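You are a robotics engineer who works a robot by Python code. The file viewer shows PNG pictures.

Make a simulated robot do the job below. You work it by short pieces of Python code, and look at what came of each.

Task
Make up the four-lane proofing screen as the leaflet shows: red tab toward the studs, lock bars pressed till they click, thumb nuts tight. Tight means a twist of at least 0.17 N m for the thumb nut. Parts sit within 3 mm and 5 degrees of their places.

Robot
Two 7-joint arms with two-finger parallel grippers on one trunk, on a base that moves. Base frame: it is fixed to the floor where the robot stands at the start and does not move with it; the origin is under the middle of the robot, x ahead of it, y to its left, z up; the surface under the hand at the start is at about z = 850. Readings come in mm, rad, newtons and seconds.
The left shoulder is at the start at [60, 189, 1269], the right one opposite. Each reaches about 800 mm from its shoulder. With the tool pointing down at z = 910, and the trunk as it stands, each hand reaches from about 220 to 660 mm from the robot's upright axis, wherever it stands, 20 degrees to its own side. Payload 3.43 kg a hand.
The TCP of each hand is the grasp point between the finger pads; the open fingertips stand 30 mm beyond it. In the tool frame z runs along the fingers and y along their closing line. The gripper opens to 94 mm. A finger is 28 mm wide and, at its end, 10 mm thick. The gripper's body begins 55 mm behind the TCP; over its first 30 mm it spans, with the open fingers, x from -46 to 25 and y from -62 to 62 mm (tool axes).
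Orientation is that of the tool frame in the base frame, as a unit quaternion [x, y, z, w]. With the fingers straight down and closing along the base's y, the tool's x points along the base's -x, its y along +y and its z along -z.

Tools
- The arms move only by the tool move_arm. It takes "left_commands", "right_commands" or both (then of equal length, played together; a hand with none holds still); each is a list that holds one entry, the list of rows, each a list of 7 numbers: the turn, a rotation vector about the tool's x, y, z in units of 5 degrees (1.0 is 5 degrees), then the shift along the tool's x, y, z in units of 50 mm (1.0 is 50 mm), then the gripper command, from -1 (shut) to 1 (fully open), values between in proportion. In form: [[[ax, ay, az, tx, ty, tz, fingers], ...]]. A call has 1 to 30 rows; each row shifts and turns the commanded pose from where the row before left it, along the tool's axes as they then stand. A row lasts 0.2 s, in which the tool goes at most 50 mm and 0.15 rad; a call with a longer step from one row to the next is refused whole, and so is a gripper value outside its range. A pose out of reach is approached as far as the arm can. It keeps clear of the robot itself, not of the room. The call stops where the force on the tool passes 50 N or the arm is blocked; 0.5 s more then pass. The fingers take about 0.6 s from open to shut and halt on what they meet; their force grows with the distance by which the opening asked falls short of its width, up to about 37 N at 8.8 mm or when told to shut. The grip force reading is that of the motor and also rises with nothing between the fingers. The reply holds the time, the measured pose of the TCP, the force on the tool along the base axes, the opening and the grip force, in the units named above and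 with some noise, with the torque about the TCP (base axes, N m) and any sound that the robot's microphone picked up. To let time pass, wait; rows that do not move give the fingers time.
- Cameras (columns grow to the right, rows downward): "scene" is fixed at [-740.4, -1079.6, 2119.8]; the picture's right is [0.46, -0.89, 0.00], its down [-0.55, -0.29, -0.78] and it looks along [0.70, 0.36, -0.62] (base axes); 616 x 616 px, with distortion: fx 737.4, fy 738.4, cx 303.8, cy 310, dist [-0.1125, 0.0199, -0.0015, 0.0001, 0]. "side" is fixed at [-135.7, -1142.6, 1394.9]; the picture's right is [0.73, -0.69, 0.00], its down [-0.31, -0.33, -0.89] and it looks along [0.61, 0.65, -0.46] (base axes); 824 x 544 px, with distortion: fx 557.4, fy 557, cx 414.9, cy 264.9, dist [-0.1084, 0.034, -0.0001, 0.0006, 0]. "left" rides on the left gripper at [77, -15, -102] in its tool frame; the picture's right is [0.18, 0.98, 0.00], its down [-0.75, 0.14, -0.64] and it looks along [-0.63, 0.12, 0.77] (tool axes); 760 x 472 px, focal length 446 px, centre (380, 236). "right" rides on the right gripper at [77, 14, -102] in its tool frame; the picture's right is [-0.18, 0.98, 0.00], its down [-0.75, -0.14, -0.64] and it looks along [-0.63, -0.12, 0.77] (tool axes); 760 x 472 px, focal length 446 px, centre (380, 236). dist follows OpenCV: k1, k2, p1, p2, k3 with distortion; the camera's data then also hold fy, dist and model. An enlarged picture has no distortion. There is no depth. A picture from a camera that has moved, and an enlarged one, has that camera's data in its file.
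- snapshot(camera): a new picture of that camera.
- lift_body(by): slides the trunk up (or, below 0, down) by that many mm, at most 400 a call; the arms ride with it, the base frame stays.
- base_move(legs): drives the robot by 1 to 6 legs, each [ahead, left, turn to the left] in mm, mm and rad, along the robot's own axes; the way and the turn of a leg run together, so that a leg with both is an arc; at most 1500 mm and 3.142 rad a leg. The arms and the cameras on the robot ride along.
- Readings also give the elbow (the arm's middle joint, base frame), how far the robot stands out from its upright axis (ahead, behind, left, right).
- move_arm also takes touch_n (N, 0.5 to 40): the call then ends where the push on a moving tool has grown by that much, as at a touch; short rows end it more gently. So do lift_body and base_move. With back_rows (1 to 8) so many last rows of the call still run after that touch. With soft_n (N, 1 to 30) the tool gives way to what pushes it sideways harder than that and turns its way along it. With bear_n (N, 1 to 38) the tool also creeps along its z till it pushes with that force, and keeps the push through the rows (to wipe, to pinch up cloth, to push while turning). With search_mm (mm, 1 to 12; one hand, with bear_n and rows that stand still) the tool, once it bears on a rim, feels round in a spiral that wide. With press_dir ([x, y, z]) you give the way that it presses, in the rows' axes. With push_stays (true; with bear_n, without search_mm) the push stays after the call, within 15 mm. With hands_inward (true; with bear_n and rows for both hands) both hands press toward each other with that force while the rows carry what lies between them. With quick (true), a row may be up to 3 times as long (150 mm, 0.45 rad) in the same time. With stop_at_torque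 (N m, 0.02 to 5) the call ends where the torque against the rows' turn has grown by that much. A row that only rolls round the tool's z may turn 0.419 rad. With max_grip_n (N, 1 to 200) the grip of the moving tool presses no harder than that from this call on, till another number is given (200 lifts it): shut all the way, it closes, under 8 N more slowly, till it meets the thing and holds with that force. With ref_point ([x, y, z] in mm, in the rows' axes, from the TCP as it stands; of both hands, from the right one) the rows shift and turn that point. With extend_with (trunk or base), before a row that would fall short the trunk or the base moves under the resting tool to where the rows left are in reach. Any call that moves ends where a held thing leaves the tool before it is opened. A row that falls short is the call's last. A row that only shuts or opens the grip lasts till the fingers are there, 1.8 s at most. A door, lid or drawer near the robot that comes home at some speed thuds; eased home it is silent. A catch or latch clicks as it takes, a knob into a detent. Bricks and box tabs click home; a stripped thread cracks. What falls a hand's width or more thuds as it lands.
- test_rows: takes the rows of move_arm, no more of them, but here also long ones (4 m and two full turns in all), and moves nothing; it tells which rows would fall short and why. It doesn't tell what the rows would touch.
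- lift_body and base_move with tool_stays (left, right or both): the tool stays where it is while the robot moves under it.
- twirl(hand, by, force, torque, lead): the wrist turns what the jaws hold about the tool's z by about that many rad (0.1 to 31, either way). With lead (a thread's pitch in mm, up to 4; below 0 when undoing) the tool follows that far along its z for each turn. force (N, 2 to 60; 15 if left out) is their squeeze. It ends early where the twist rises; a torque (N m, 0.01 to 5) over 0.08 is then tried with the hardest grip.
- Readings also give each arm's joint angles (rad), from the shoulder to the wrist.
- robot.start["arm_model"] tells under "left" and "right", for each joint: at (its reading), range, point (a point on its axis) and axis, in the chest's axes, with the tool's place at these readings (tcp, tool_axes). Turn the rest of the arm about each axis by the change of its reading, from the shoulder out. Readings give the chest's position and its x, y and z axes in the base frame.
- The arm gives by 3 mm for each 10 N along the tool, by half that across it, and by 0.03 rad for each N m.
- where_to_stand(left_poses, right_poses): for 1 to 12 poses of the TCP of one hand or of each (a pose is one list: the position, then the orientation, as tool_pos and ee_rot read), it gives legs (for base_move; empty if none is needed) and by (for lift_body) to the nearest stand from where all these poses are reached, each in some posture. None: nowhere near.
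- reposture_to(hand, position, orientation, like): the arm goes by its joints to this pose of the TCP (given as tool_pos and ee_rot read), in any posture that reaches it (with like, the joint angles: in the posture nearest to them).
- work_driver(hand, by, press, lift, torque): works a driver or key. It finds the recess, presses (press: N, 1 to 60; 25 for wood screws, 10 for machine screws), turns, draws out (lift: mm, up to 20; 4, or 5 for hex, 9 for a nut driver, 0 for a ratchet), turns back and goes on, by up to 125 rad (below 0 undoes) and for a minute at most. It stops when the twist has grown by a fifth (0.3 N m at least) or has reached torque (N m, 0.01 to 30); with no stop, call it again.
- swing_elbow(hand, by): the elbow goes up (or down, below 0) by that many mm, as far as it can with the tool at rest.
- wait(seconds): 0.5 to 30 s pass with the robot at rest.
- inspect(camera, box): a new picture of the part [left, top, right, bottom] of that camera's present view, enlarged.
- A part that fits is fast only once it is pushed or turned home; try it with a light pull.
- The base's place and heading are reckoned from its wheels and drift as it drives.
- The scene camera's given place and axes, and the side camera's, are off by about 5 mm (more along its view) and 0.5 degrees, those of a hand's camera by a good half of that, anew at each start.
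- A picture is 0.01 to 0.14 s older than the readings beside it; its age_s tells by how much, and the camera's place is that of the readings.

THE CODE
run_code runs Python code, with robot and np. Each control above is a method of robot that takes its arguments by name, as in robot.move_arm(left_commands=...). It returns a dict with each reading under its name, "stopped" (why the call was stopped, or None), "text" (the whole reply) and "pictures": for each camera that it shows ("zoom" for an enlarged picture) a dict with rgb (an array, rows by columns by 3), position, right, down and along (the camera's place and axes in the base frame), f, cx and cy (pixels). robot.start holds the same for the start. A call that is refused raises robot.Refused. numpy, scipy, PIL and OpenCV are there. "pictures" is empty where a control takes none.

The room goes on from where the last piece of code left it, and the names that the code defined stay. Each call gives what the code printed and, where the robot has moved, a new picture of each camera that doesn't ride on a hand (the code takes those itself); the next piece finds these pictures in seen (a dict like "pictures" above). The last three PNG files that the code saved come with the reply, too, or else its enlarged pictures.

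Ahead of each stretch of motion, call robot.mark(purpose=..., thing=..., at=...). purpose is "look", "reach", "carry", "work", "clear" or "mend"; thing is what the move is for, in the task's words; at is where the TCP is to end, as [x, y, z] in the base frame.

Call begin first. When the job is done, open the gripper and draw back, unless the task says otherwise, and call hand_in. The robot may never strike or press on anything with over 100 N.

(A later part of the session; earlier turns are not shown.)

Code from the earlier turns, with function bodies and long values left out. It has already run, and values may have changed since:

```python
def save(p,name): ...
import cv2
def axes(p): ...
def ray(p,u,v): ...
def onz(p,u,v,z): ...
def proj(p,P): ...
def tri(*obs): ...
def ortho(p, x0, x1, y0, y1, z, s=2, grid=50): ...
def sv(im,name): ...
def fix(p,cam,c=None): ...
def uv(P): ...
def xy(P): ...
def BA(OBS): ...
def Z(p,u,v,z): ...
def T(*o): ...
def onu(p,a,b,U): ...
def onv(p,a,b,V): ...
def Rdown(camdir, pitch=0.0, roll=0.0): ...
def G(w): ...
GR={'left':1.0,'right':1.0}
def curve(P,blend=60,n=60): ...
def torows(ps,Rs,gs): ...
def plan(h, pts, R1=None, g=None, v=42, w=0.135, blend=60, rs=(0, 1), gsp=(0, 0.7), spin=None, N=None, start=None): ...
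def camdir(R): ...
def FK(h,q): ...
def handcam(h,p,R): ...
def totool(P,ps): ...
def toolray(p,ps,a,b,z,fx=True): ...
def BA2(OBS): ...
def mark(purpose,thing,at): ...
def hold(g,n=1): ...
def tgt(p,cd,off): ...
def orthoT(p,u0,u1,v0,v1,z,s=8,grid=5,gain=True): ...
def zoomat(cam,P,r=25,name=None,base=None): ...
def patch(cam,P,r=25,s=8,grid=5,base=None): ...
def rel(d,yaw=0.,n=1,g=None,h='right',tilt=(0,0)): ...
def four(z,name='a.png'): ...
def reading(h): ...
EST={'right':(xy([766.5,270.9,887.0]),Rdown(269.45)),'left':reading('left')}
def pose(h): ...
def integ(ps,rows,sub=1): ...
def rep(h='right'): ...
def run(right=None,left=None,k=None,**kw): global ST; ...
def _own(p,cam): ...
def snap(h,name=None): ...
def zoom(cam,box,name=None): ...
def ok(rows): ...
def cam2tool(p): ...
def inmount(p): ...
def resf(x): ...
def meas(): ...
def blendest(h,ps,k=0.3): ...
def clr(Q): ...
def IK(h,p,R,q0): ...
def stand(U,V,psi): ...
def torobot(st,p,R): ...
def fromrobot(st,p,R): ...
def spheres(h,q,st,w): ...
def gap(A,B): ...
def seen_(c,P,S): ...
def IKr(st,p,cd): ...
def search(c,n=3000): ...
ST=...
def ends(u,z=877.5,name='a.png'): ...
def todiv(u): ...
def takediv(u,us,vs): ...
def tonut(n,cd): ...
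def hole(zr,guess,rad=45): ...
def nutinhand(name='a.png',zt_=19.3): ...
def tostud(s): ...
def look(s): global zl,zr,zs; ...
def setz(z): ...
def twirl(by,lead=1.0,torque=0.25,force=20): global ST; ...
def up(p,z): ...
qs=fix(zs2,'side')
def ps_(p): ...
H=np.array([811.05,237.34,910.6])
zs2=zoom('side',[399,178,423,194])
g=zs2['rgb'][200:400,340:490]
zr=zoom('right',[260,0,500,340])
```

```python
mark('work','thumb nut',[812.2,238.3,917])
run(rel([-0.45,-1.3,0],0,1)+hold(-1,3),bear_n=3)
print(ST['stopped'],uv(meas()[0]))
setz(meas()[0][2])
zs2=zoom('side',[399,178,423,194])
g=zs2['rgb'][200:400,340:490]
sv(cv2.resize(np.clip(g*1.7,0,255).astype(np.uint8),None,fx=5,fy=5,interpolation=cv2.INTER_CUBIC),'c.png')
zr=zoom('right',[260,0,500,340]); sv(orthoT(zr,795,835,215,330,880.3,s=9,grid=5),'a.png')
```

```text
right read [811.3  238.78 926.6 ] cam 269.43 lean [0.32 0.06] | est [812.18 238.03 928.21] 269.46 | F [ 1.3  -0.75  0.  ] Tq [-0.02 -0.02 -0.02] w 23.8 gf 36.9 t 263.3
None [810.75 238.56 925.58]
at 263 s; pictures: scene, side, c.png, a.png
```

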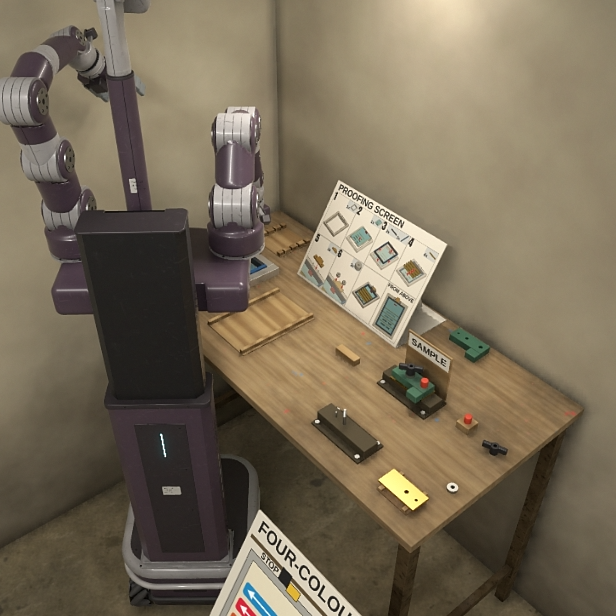

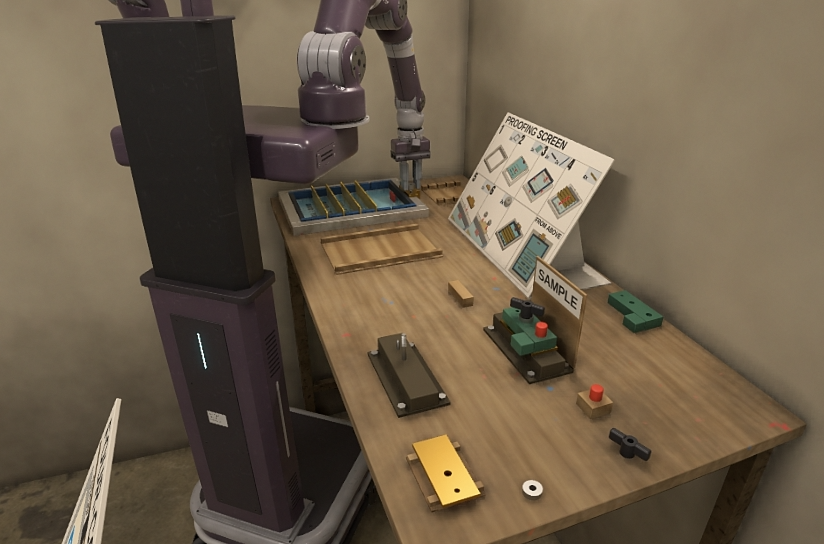

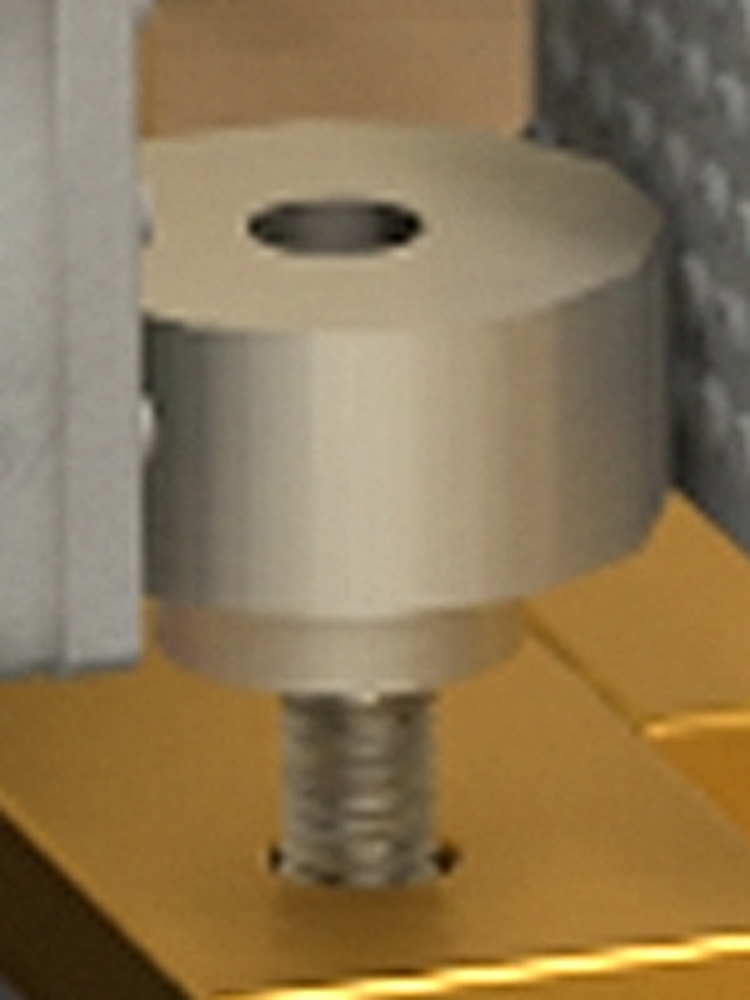

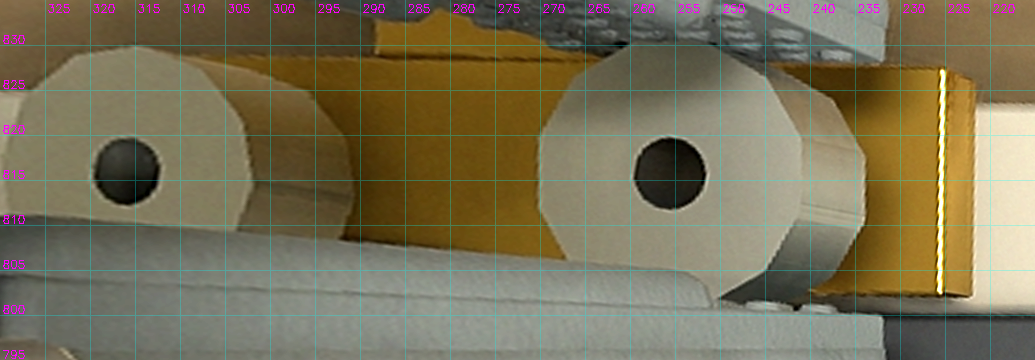

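```python
def chk():
    global zs2,zr
    zs2=zoom('side',[399,178,423,194])
    g=zs2['rgb'][200:400,340:490]
    sv(cv2.resize(np.clip(g*1.7,0,255).astype(np.uint8),None,fx=5,fy=5,interpolation=cv2.INTER_CUBIC),'c.png')
    zr=zoom('right',[260,0,500,340]); sv(orthoT(zr,795,835,215,330,880.3,s=9,grid=5),'a.png')
run(rel([0.7,-0.05,-0.3],0,1)+rel([0,0,-9],0,7),touch_n=3.5)
print(ST['stopped'],uv(meas()[0])); chk()
```

```text
right read [811.79 238.88 918.  ] cam 269.43 lean [0.22 0.13] | est [812.57 238.07 918.06] 269.46 | F [ 0.11  1.79 -0.9 ] Tq [ 0.    0.02 -0.03] w 23.8 gf 37.5 t 265.2
    stopped in row 7 (right hand): the force on the tool changed by as much as was asked; the commanded pose now lies on the row's line, as far along as the tool got
stopped in row 7 (right hand): the force on the tool changed by as much as was asked; the commanded pose now lies on the row's line, as far along as the tool got [811.66 238.34 918.39]
at 265 s; pictures: scene, side, c.png, a.png
```

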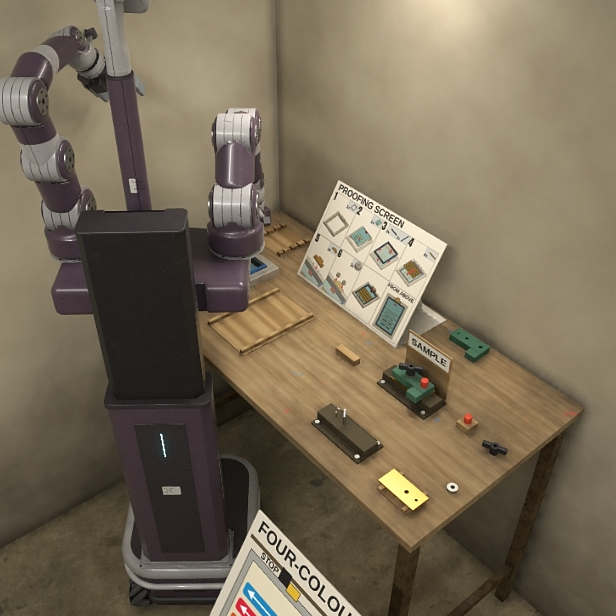

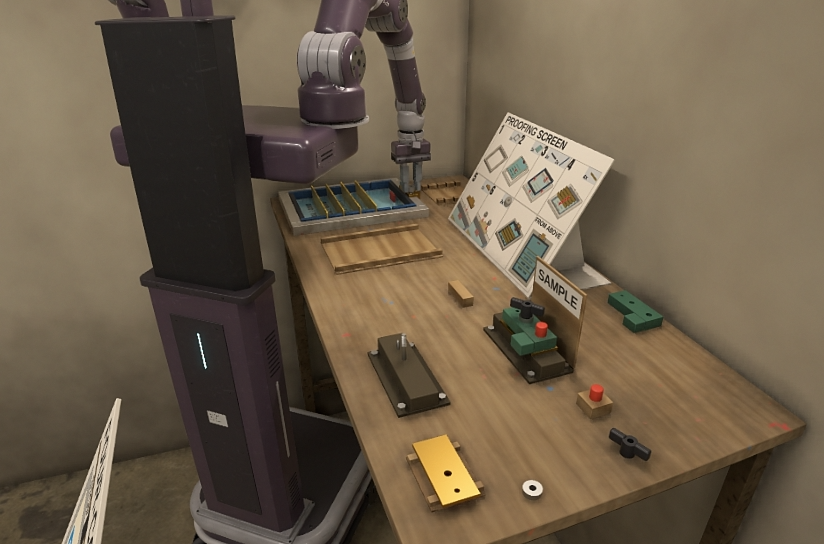

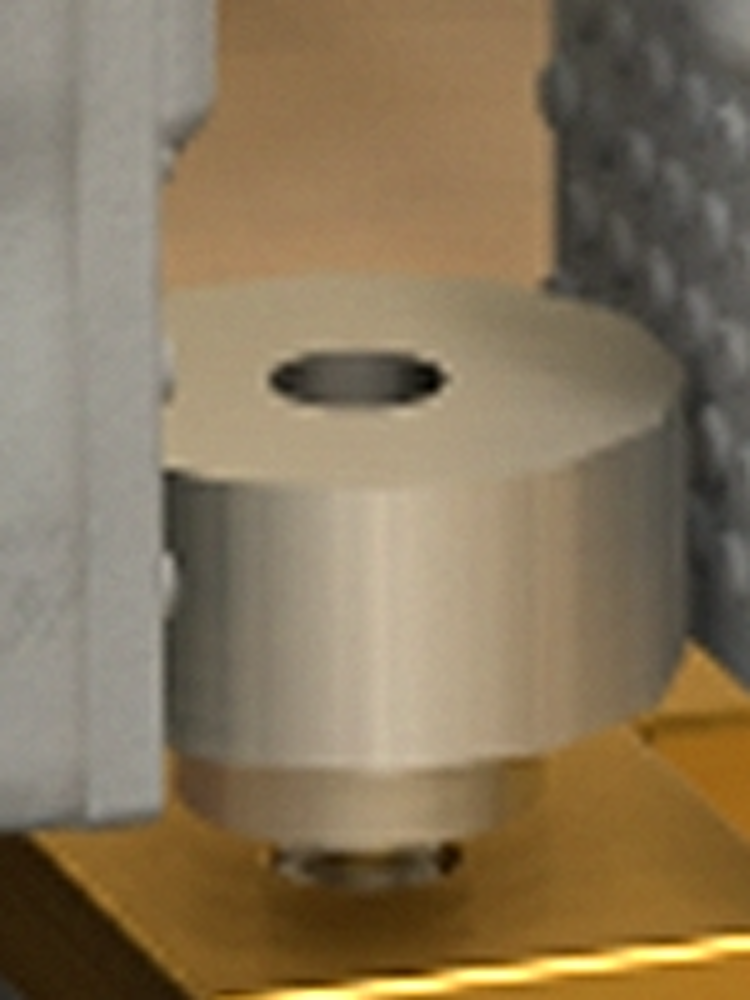

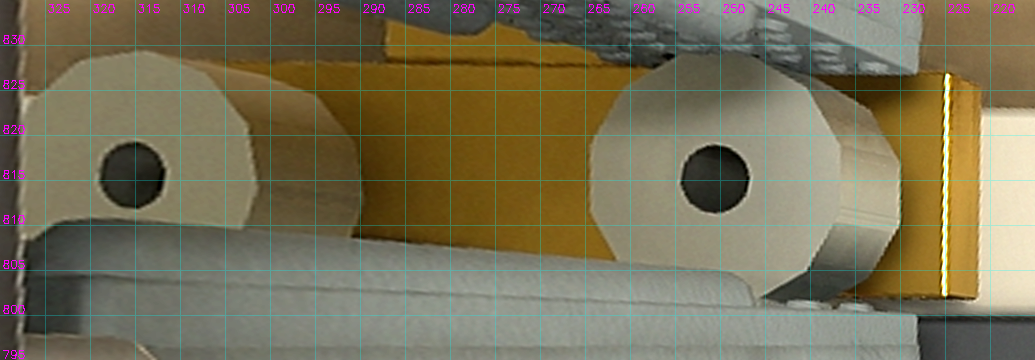

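```python
mark('work','thumb nut',[812.4,238.2,915.5])
twirl(26)
print(ST['text']); chk(); zoom('side',[383,168,433,203],'b.png');
```

```text
right read [813.03 238.54 916.1 ] cam 270.73 lean [-0.47 -0.51] | est [812.64 238.24 916.19] 270.69 | F [-0.46  0.57  0.7 ] Tq [-0.01 -0.02 -0.03] w 37.5 gf 0.0 t 313.4
    fingers rolled: 19.809 | strokes: 9 | stopped: the twist at the wrist rose to the torque asked for
[0.052, 0.77, 0.716, 1.299, -0.003, 0.367, -0.73]
clock: 313.4
left_tool_pos: [589.0, 115.7, 1443.5]
left_ee_rot: [0.922, 0.146, 0.352, 0.072]
left_wrist_force: [0.2, -0.4, 0.2]
left_mean force: [0.19, -0.31, -0.06]
left_torque: [0.03, -0.01, -0.04]
left_width: 94.3
left_gripper_force: 0.1
left_joint angles: [-0.113, -0.33, -0.251, 2.192, 0.375, 0.876, 2.923]
left_elbow: [200.8, 18.8, 1573.2]
right_tool_pos: [841.6, -98.1, 916.1]
right_ee_rot: [-0.557, 0.83, 0.001, -0.006]
right_wrist_force: [-0.2, 0.7, 0.7]
right_mean force: [-0.03, 0.4, -0.13]
right_torque: [-0.02, -0.01, -0.03]
right_width: 37.5
right_gripper_force: 0.0
right_joint angles: [0.052, 0.77, 0.716, 1.299, -0.003, 0.367, -0.73]
right_elbow: [725.8, -152.8, 1363.1]
trunk travel left (down, up): [-843.0, 147.0]
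robot x, y, heading: [340.6, -134.0, 0.5]
stands out: [508.0, 251.0, 267.0, 268.0]
chest position: [339.9, -134.4, 1271.5]
chest axes: [[0.877, 0.4804, -0.001], [-0.4804, 0.877, 0.0002], [0.0009, 0.0003, 1.0]]
fingers rolled: 19.809
strokes: 9
stopped: the twist at the wrist rose to the torque asked for
at 313 s; pictures: scene, side, c.png, a.png, b.png
```

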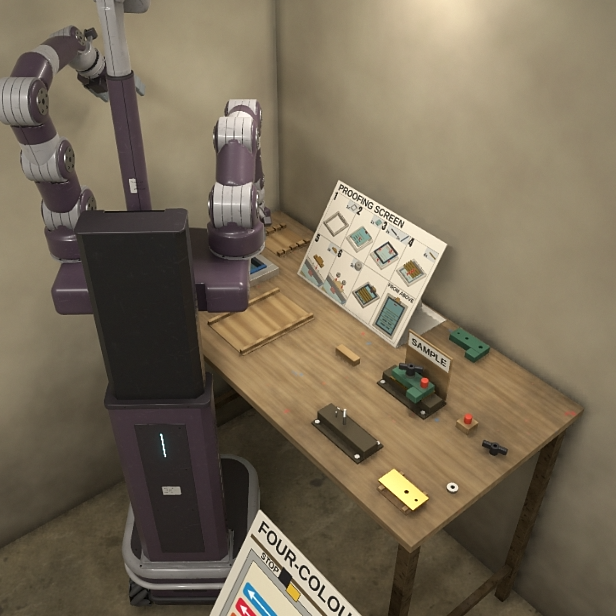

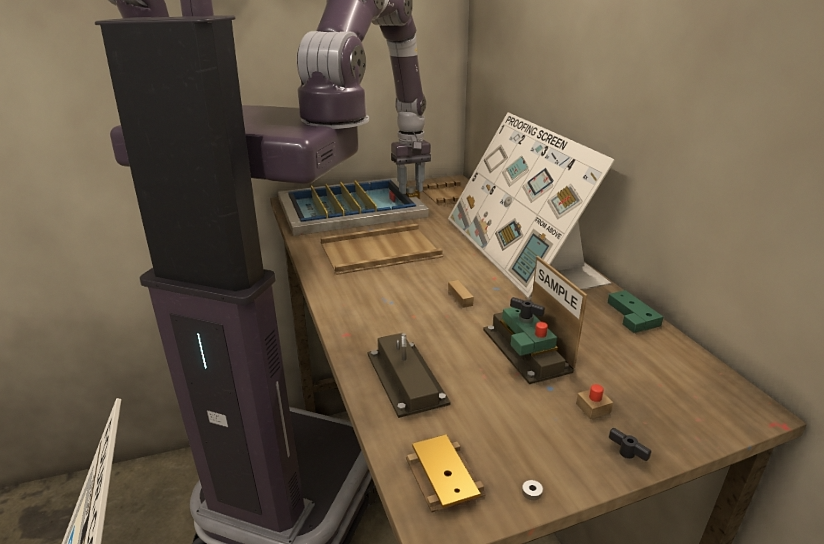

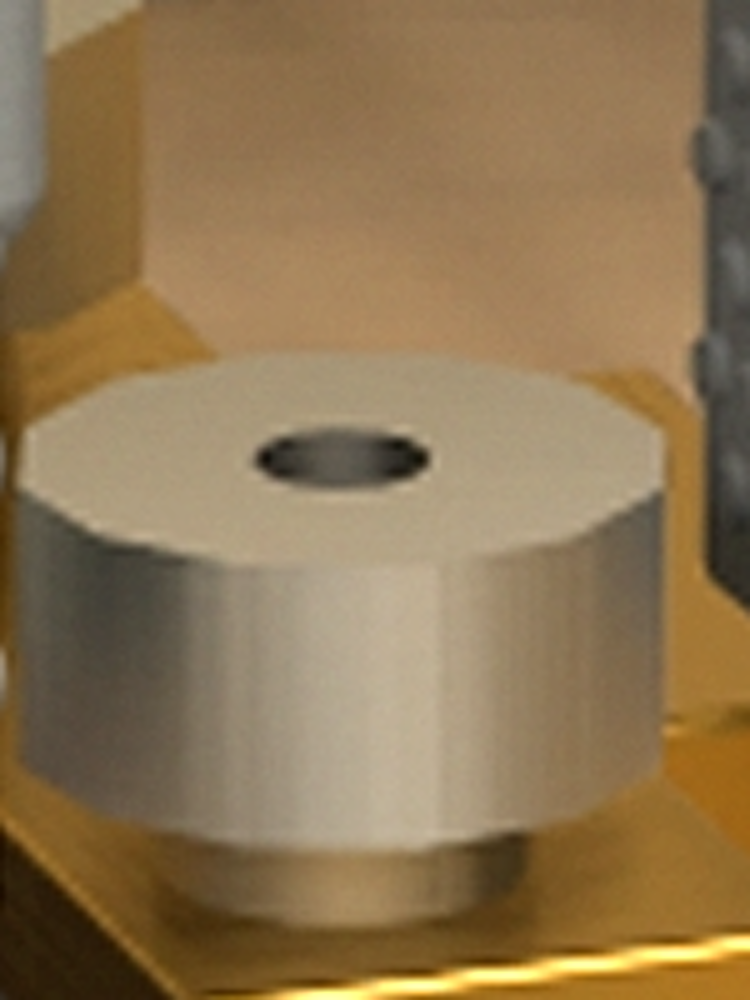

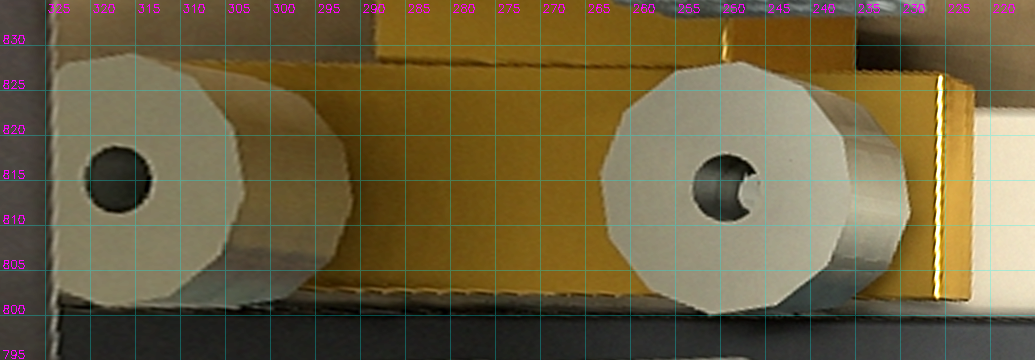

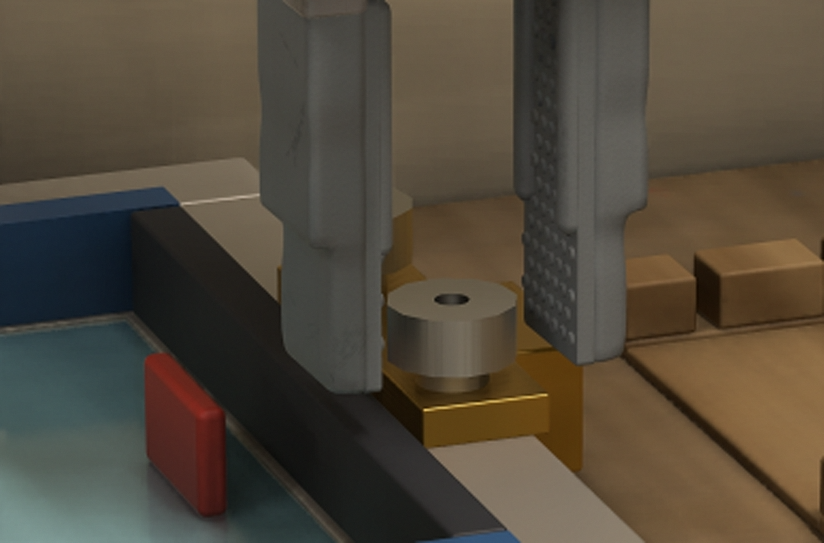

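```python
zl=zoom('left',[200,20,500,310],'a.png')
zs=zoom('side',[290,165,400,230],'b.png')
zoom('scene',[295,175,455,350],'c.png');
```

```text
at 313 s; pictures: a.png, b.png, c.png
```

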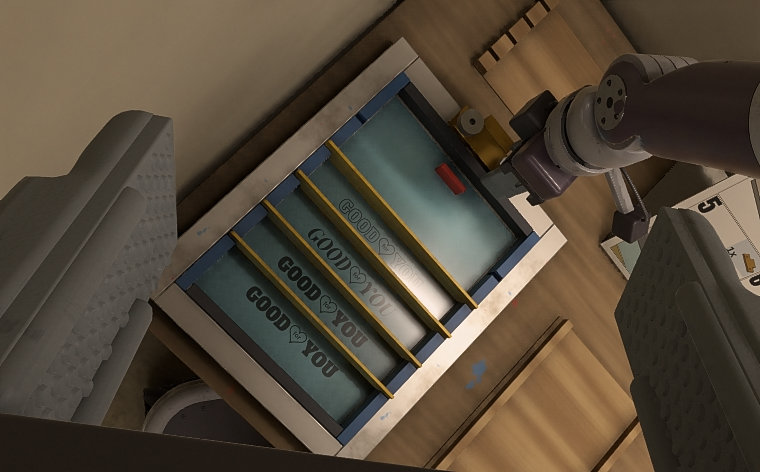

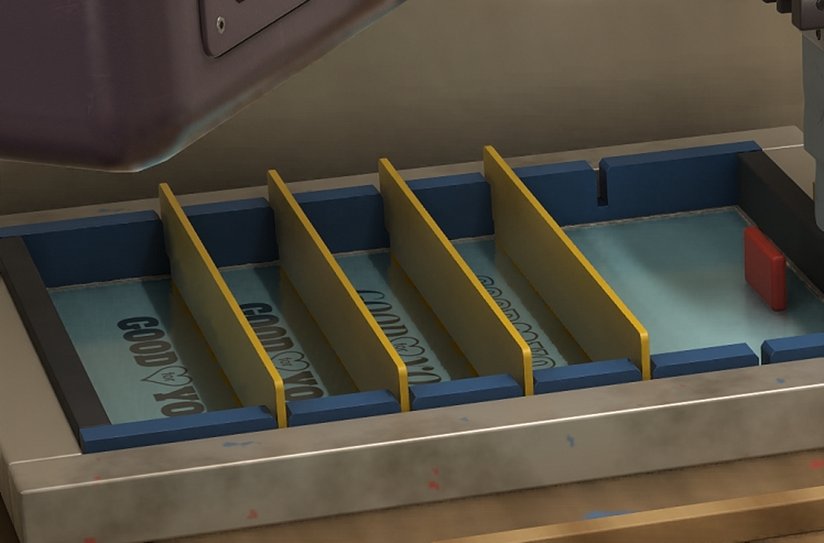

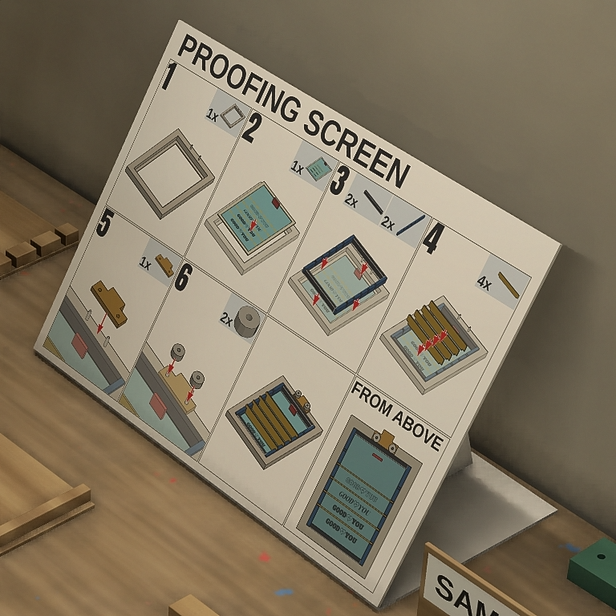

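```python
za=zoom('side',[306,178,362,208],'a.png')
zb=zoom('side',[322,198,382,226],'b.png')
zl=zoom('left',[230,40,470,300])
sv(orthoT(zl,490,850,140,400,889,s=3.2,grid=20),'c.png')
```

```text
at 313 s; pictures: a.png, b.png, c.png
```

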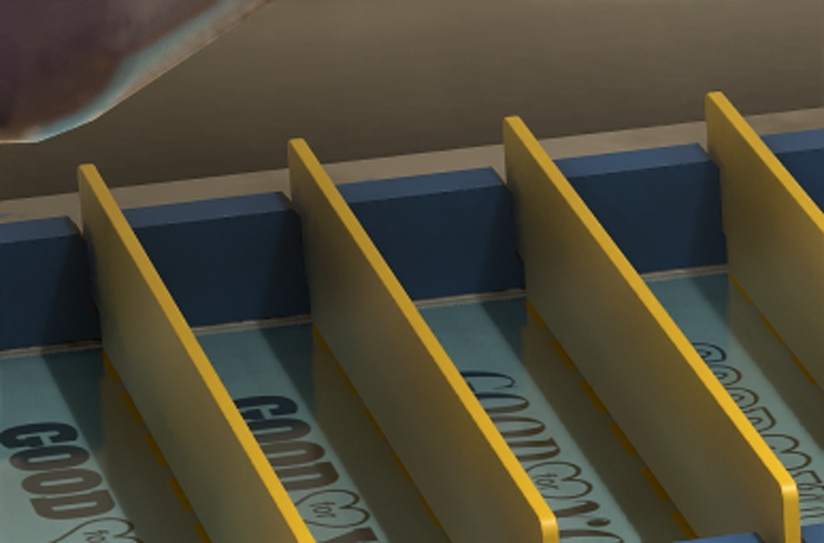

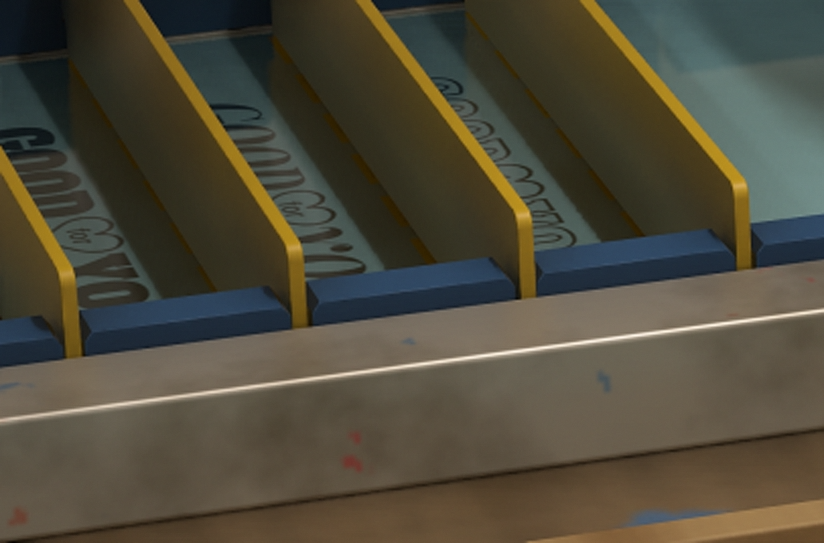

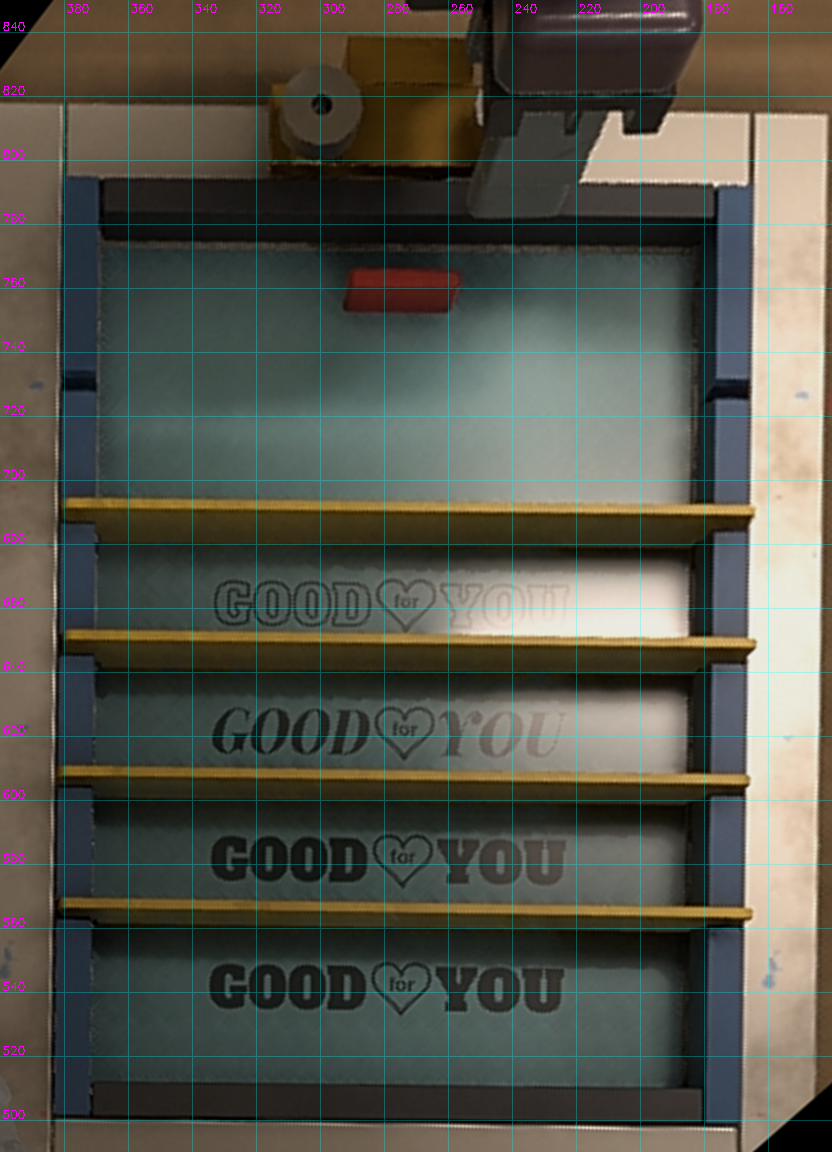

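```python
p=uv(EST['right'][0])
rows=plan('right',[[p[0],p[1],975],[770,170,1040]],Rdown(270.7),G(37.5),blend=[30],v=40)
g0=GR['right']
# open fully only once the fingertips are above the nuts
zs_=[uv(q[0])[2] for q in integ(EST['right'],rows,1)]
print(np.round(zs_,1),len(rows))
zs_=zs_[-len(rows):]
for i,r in enumerate(rows): r[6]=float(g0) if (i==0 or zs_[i-1]<940) else 1.0
print(np.round(rows,2))
if ok(rows):
    mark('clear','thumb nut',[770,170,1040]); run(rows)
zl=zoom('left',[200,20,500,310],'a.png')
zs=zoom('side',[383,168,433,203],'b.png')
zoomat('left',[812,269,890],40,'c.png',base=snap('left'));
```

```text
[ 916.2  930.6  959.3  990.1 1012.9 1031.  1040. ] 6
[[ 0.01 -0.01 -0.    0.    0.   -0.29 -0.2 ]
 [ 0.02 -0.02 -0.    0.03  0.02 -0.57 -0.2 ]
 [ 0.02 -0.03 -0.    0.3   0.19 -0.61  1.  ]
 [ 0.02 -0.03 -0.    0.47  0.3  -0.45  1.  ]
 [ 0.02 -0.02 -0.    0.38  0.24 -0.36  1.  ]
 [ 0.01 -0.01 -0.    0.19  0.12 -0.18  1.  ]]
6 rows: every row is in reach
right read [ 768.65  170.6  1041.2 ] cam 270.73 lean [ 0.1  -0.06] | est [ 769.28  170.44 1040.84] 270.68 | F [0.3  0.56 0.4 ] Tq [-0.01  0.02  0.  ] w 94.0 gf 0.1 t 315.1
at 315 s; pictures: scene, side, a.png, b.png, c.png
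```

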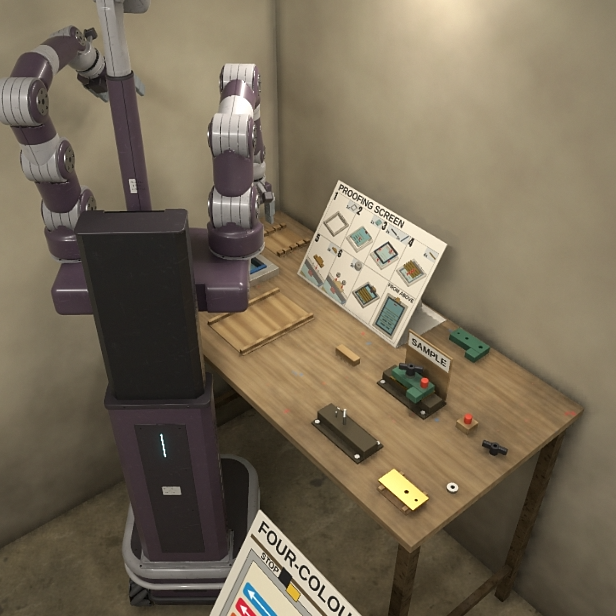

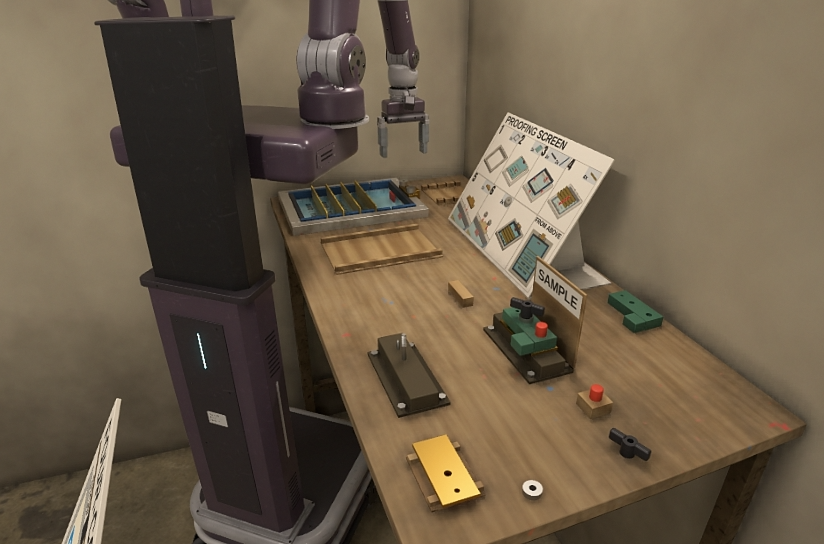

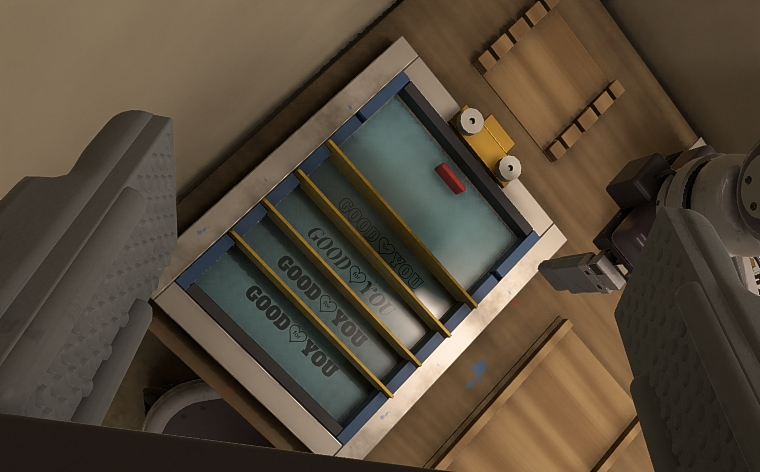

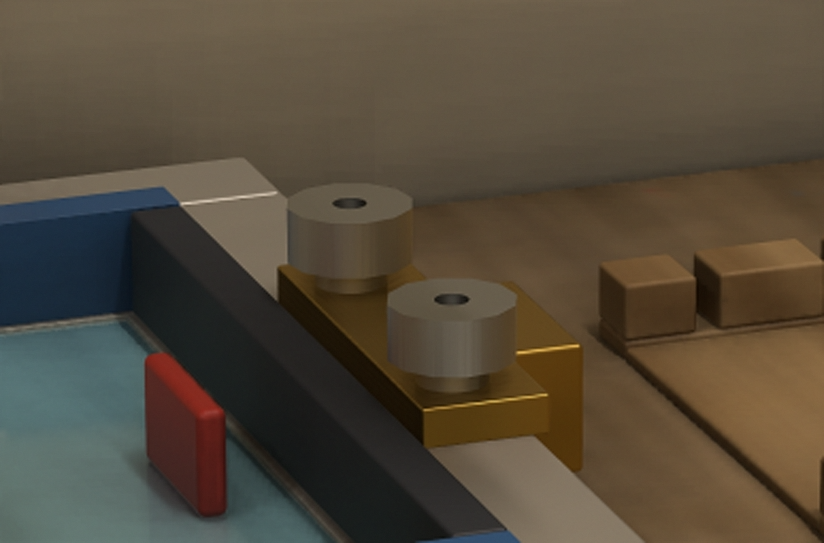

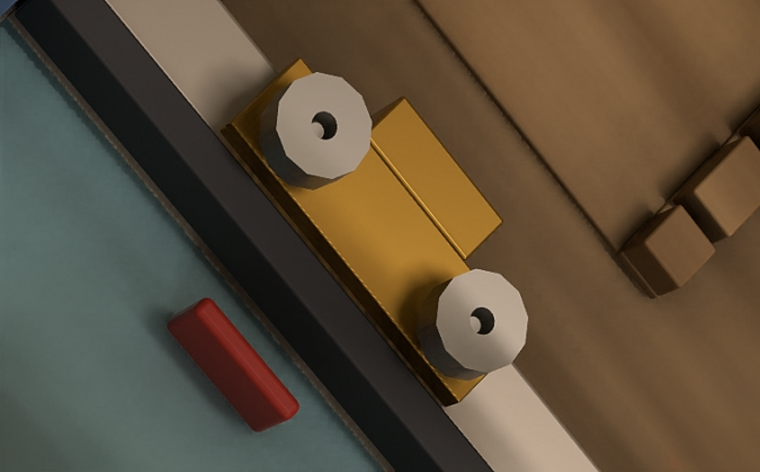

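Request:
hand_in()

```text
Handed in.
```

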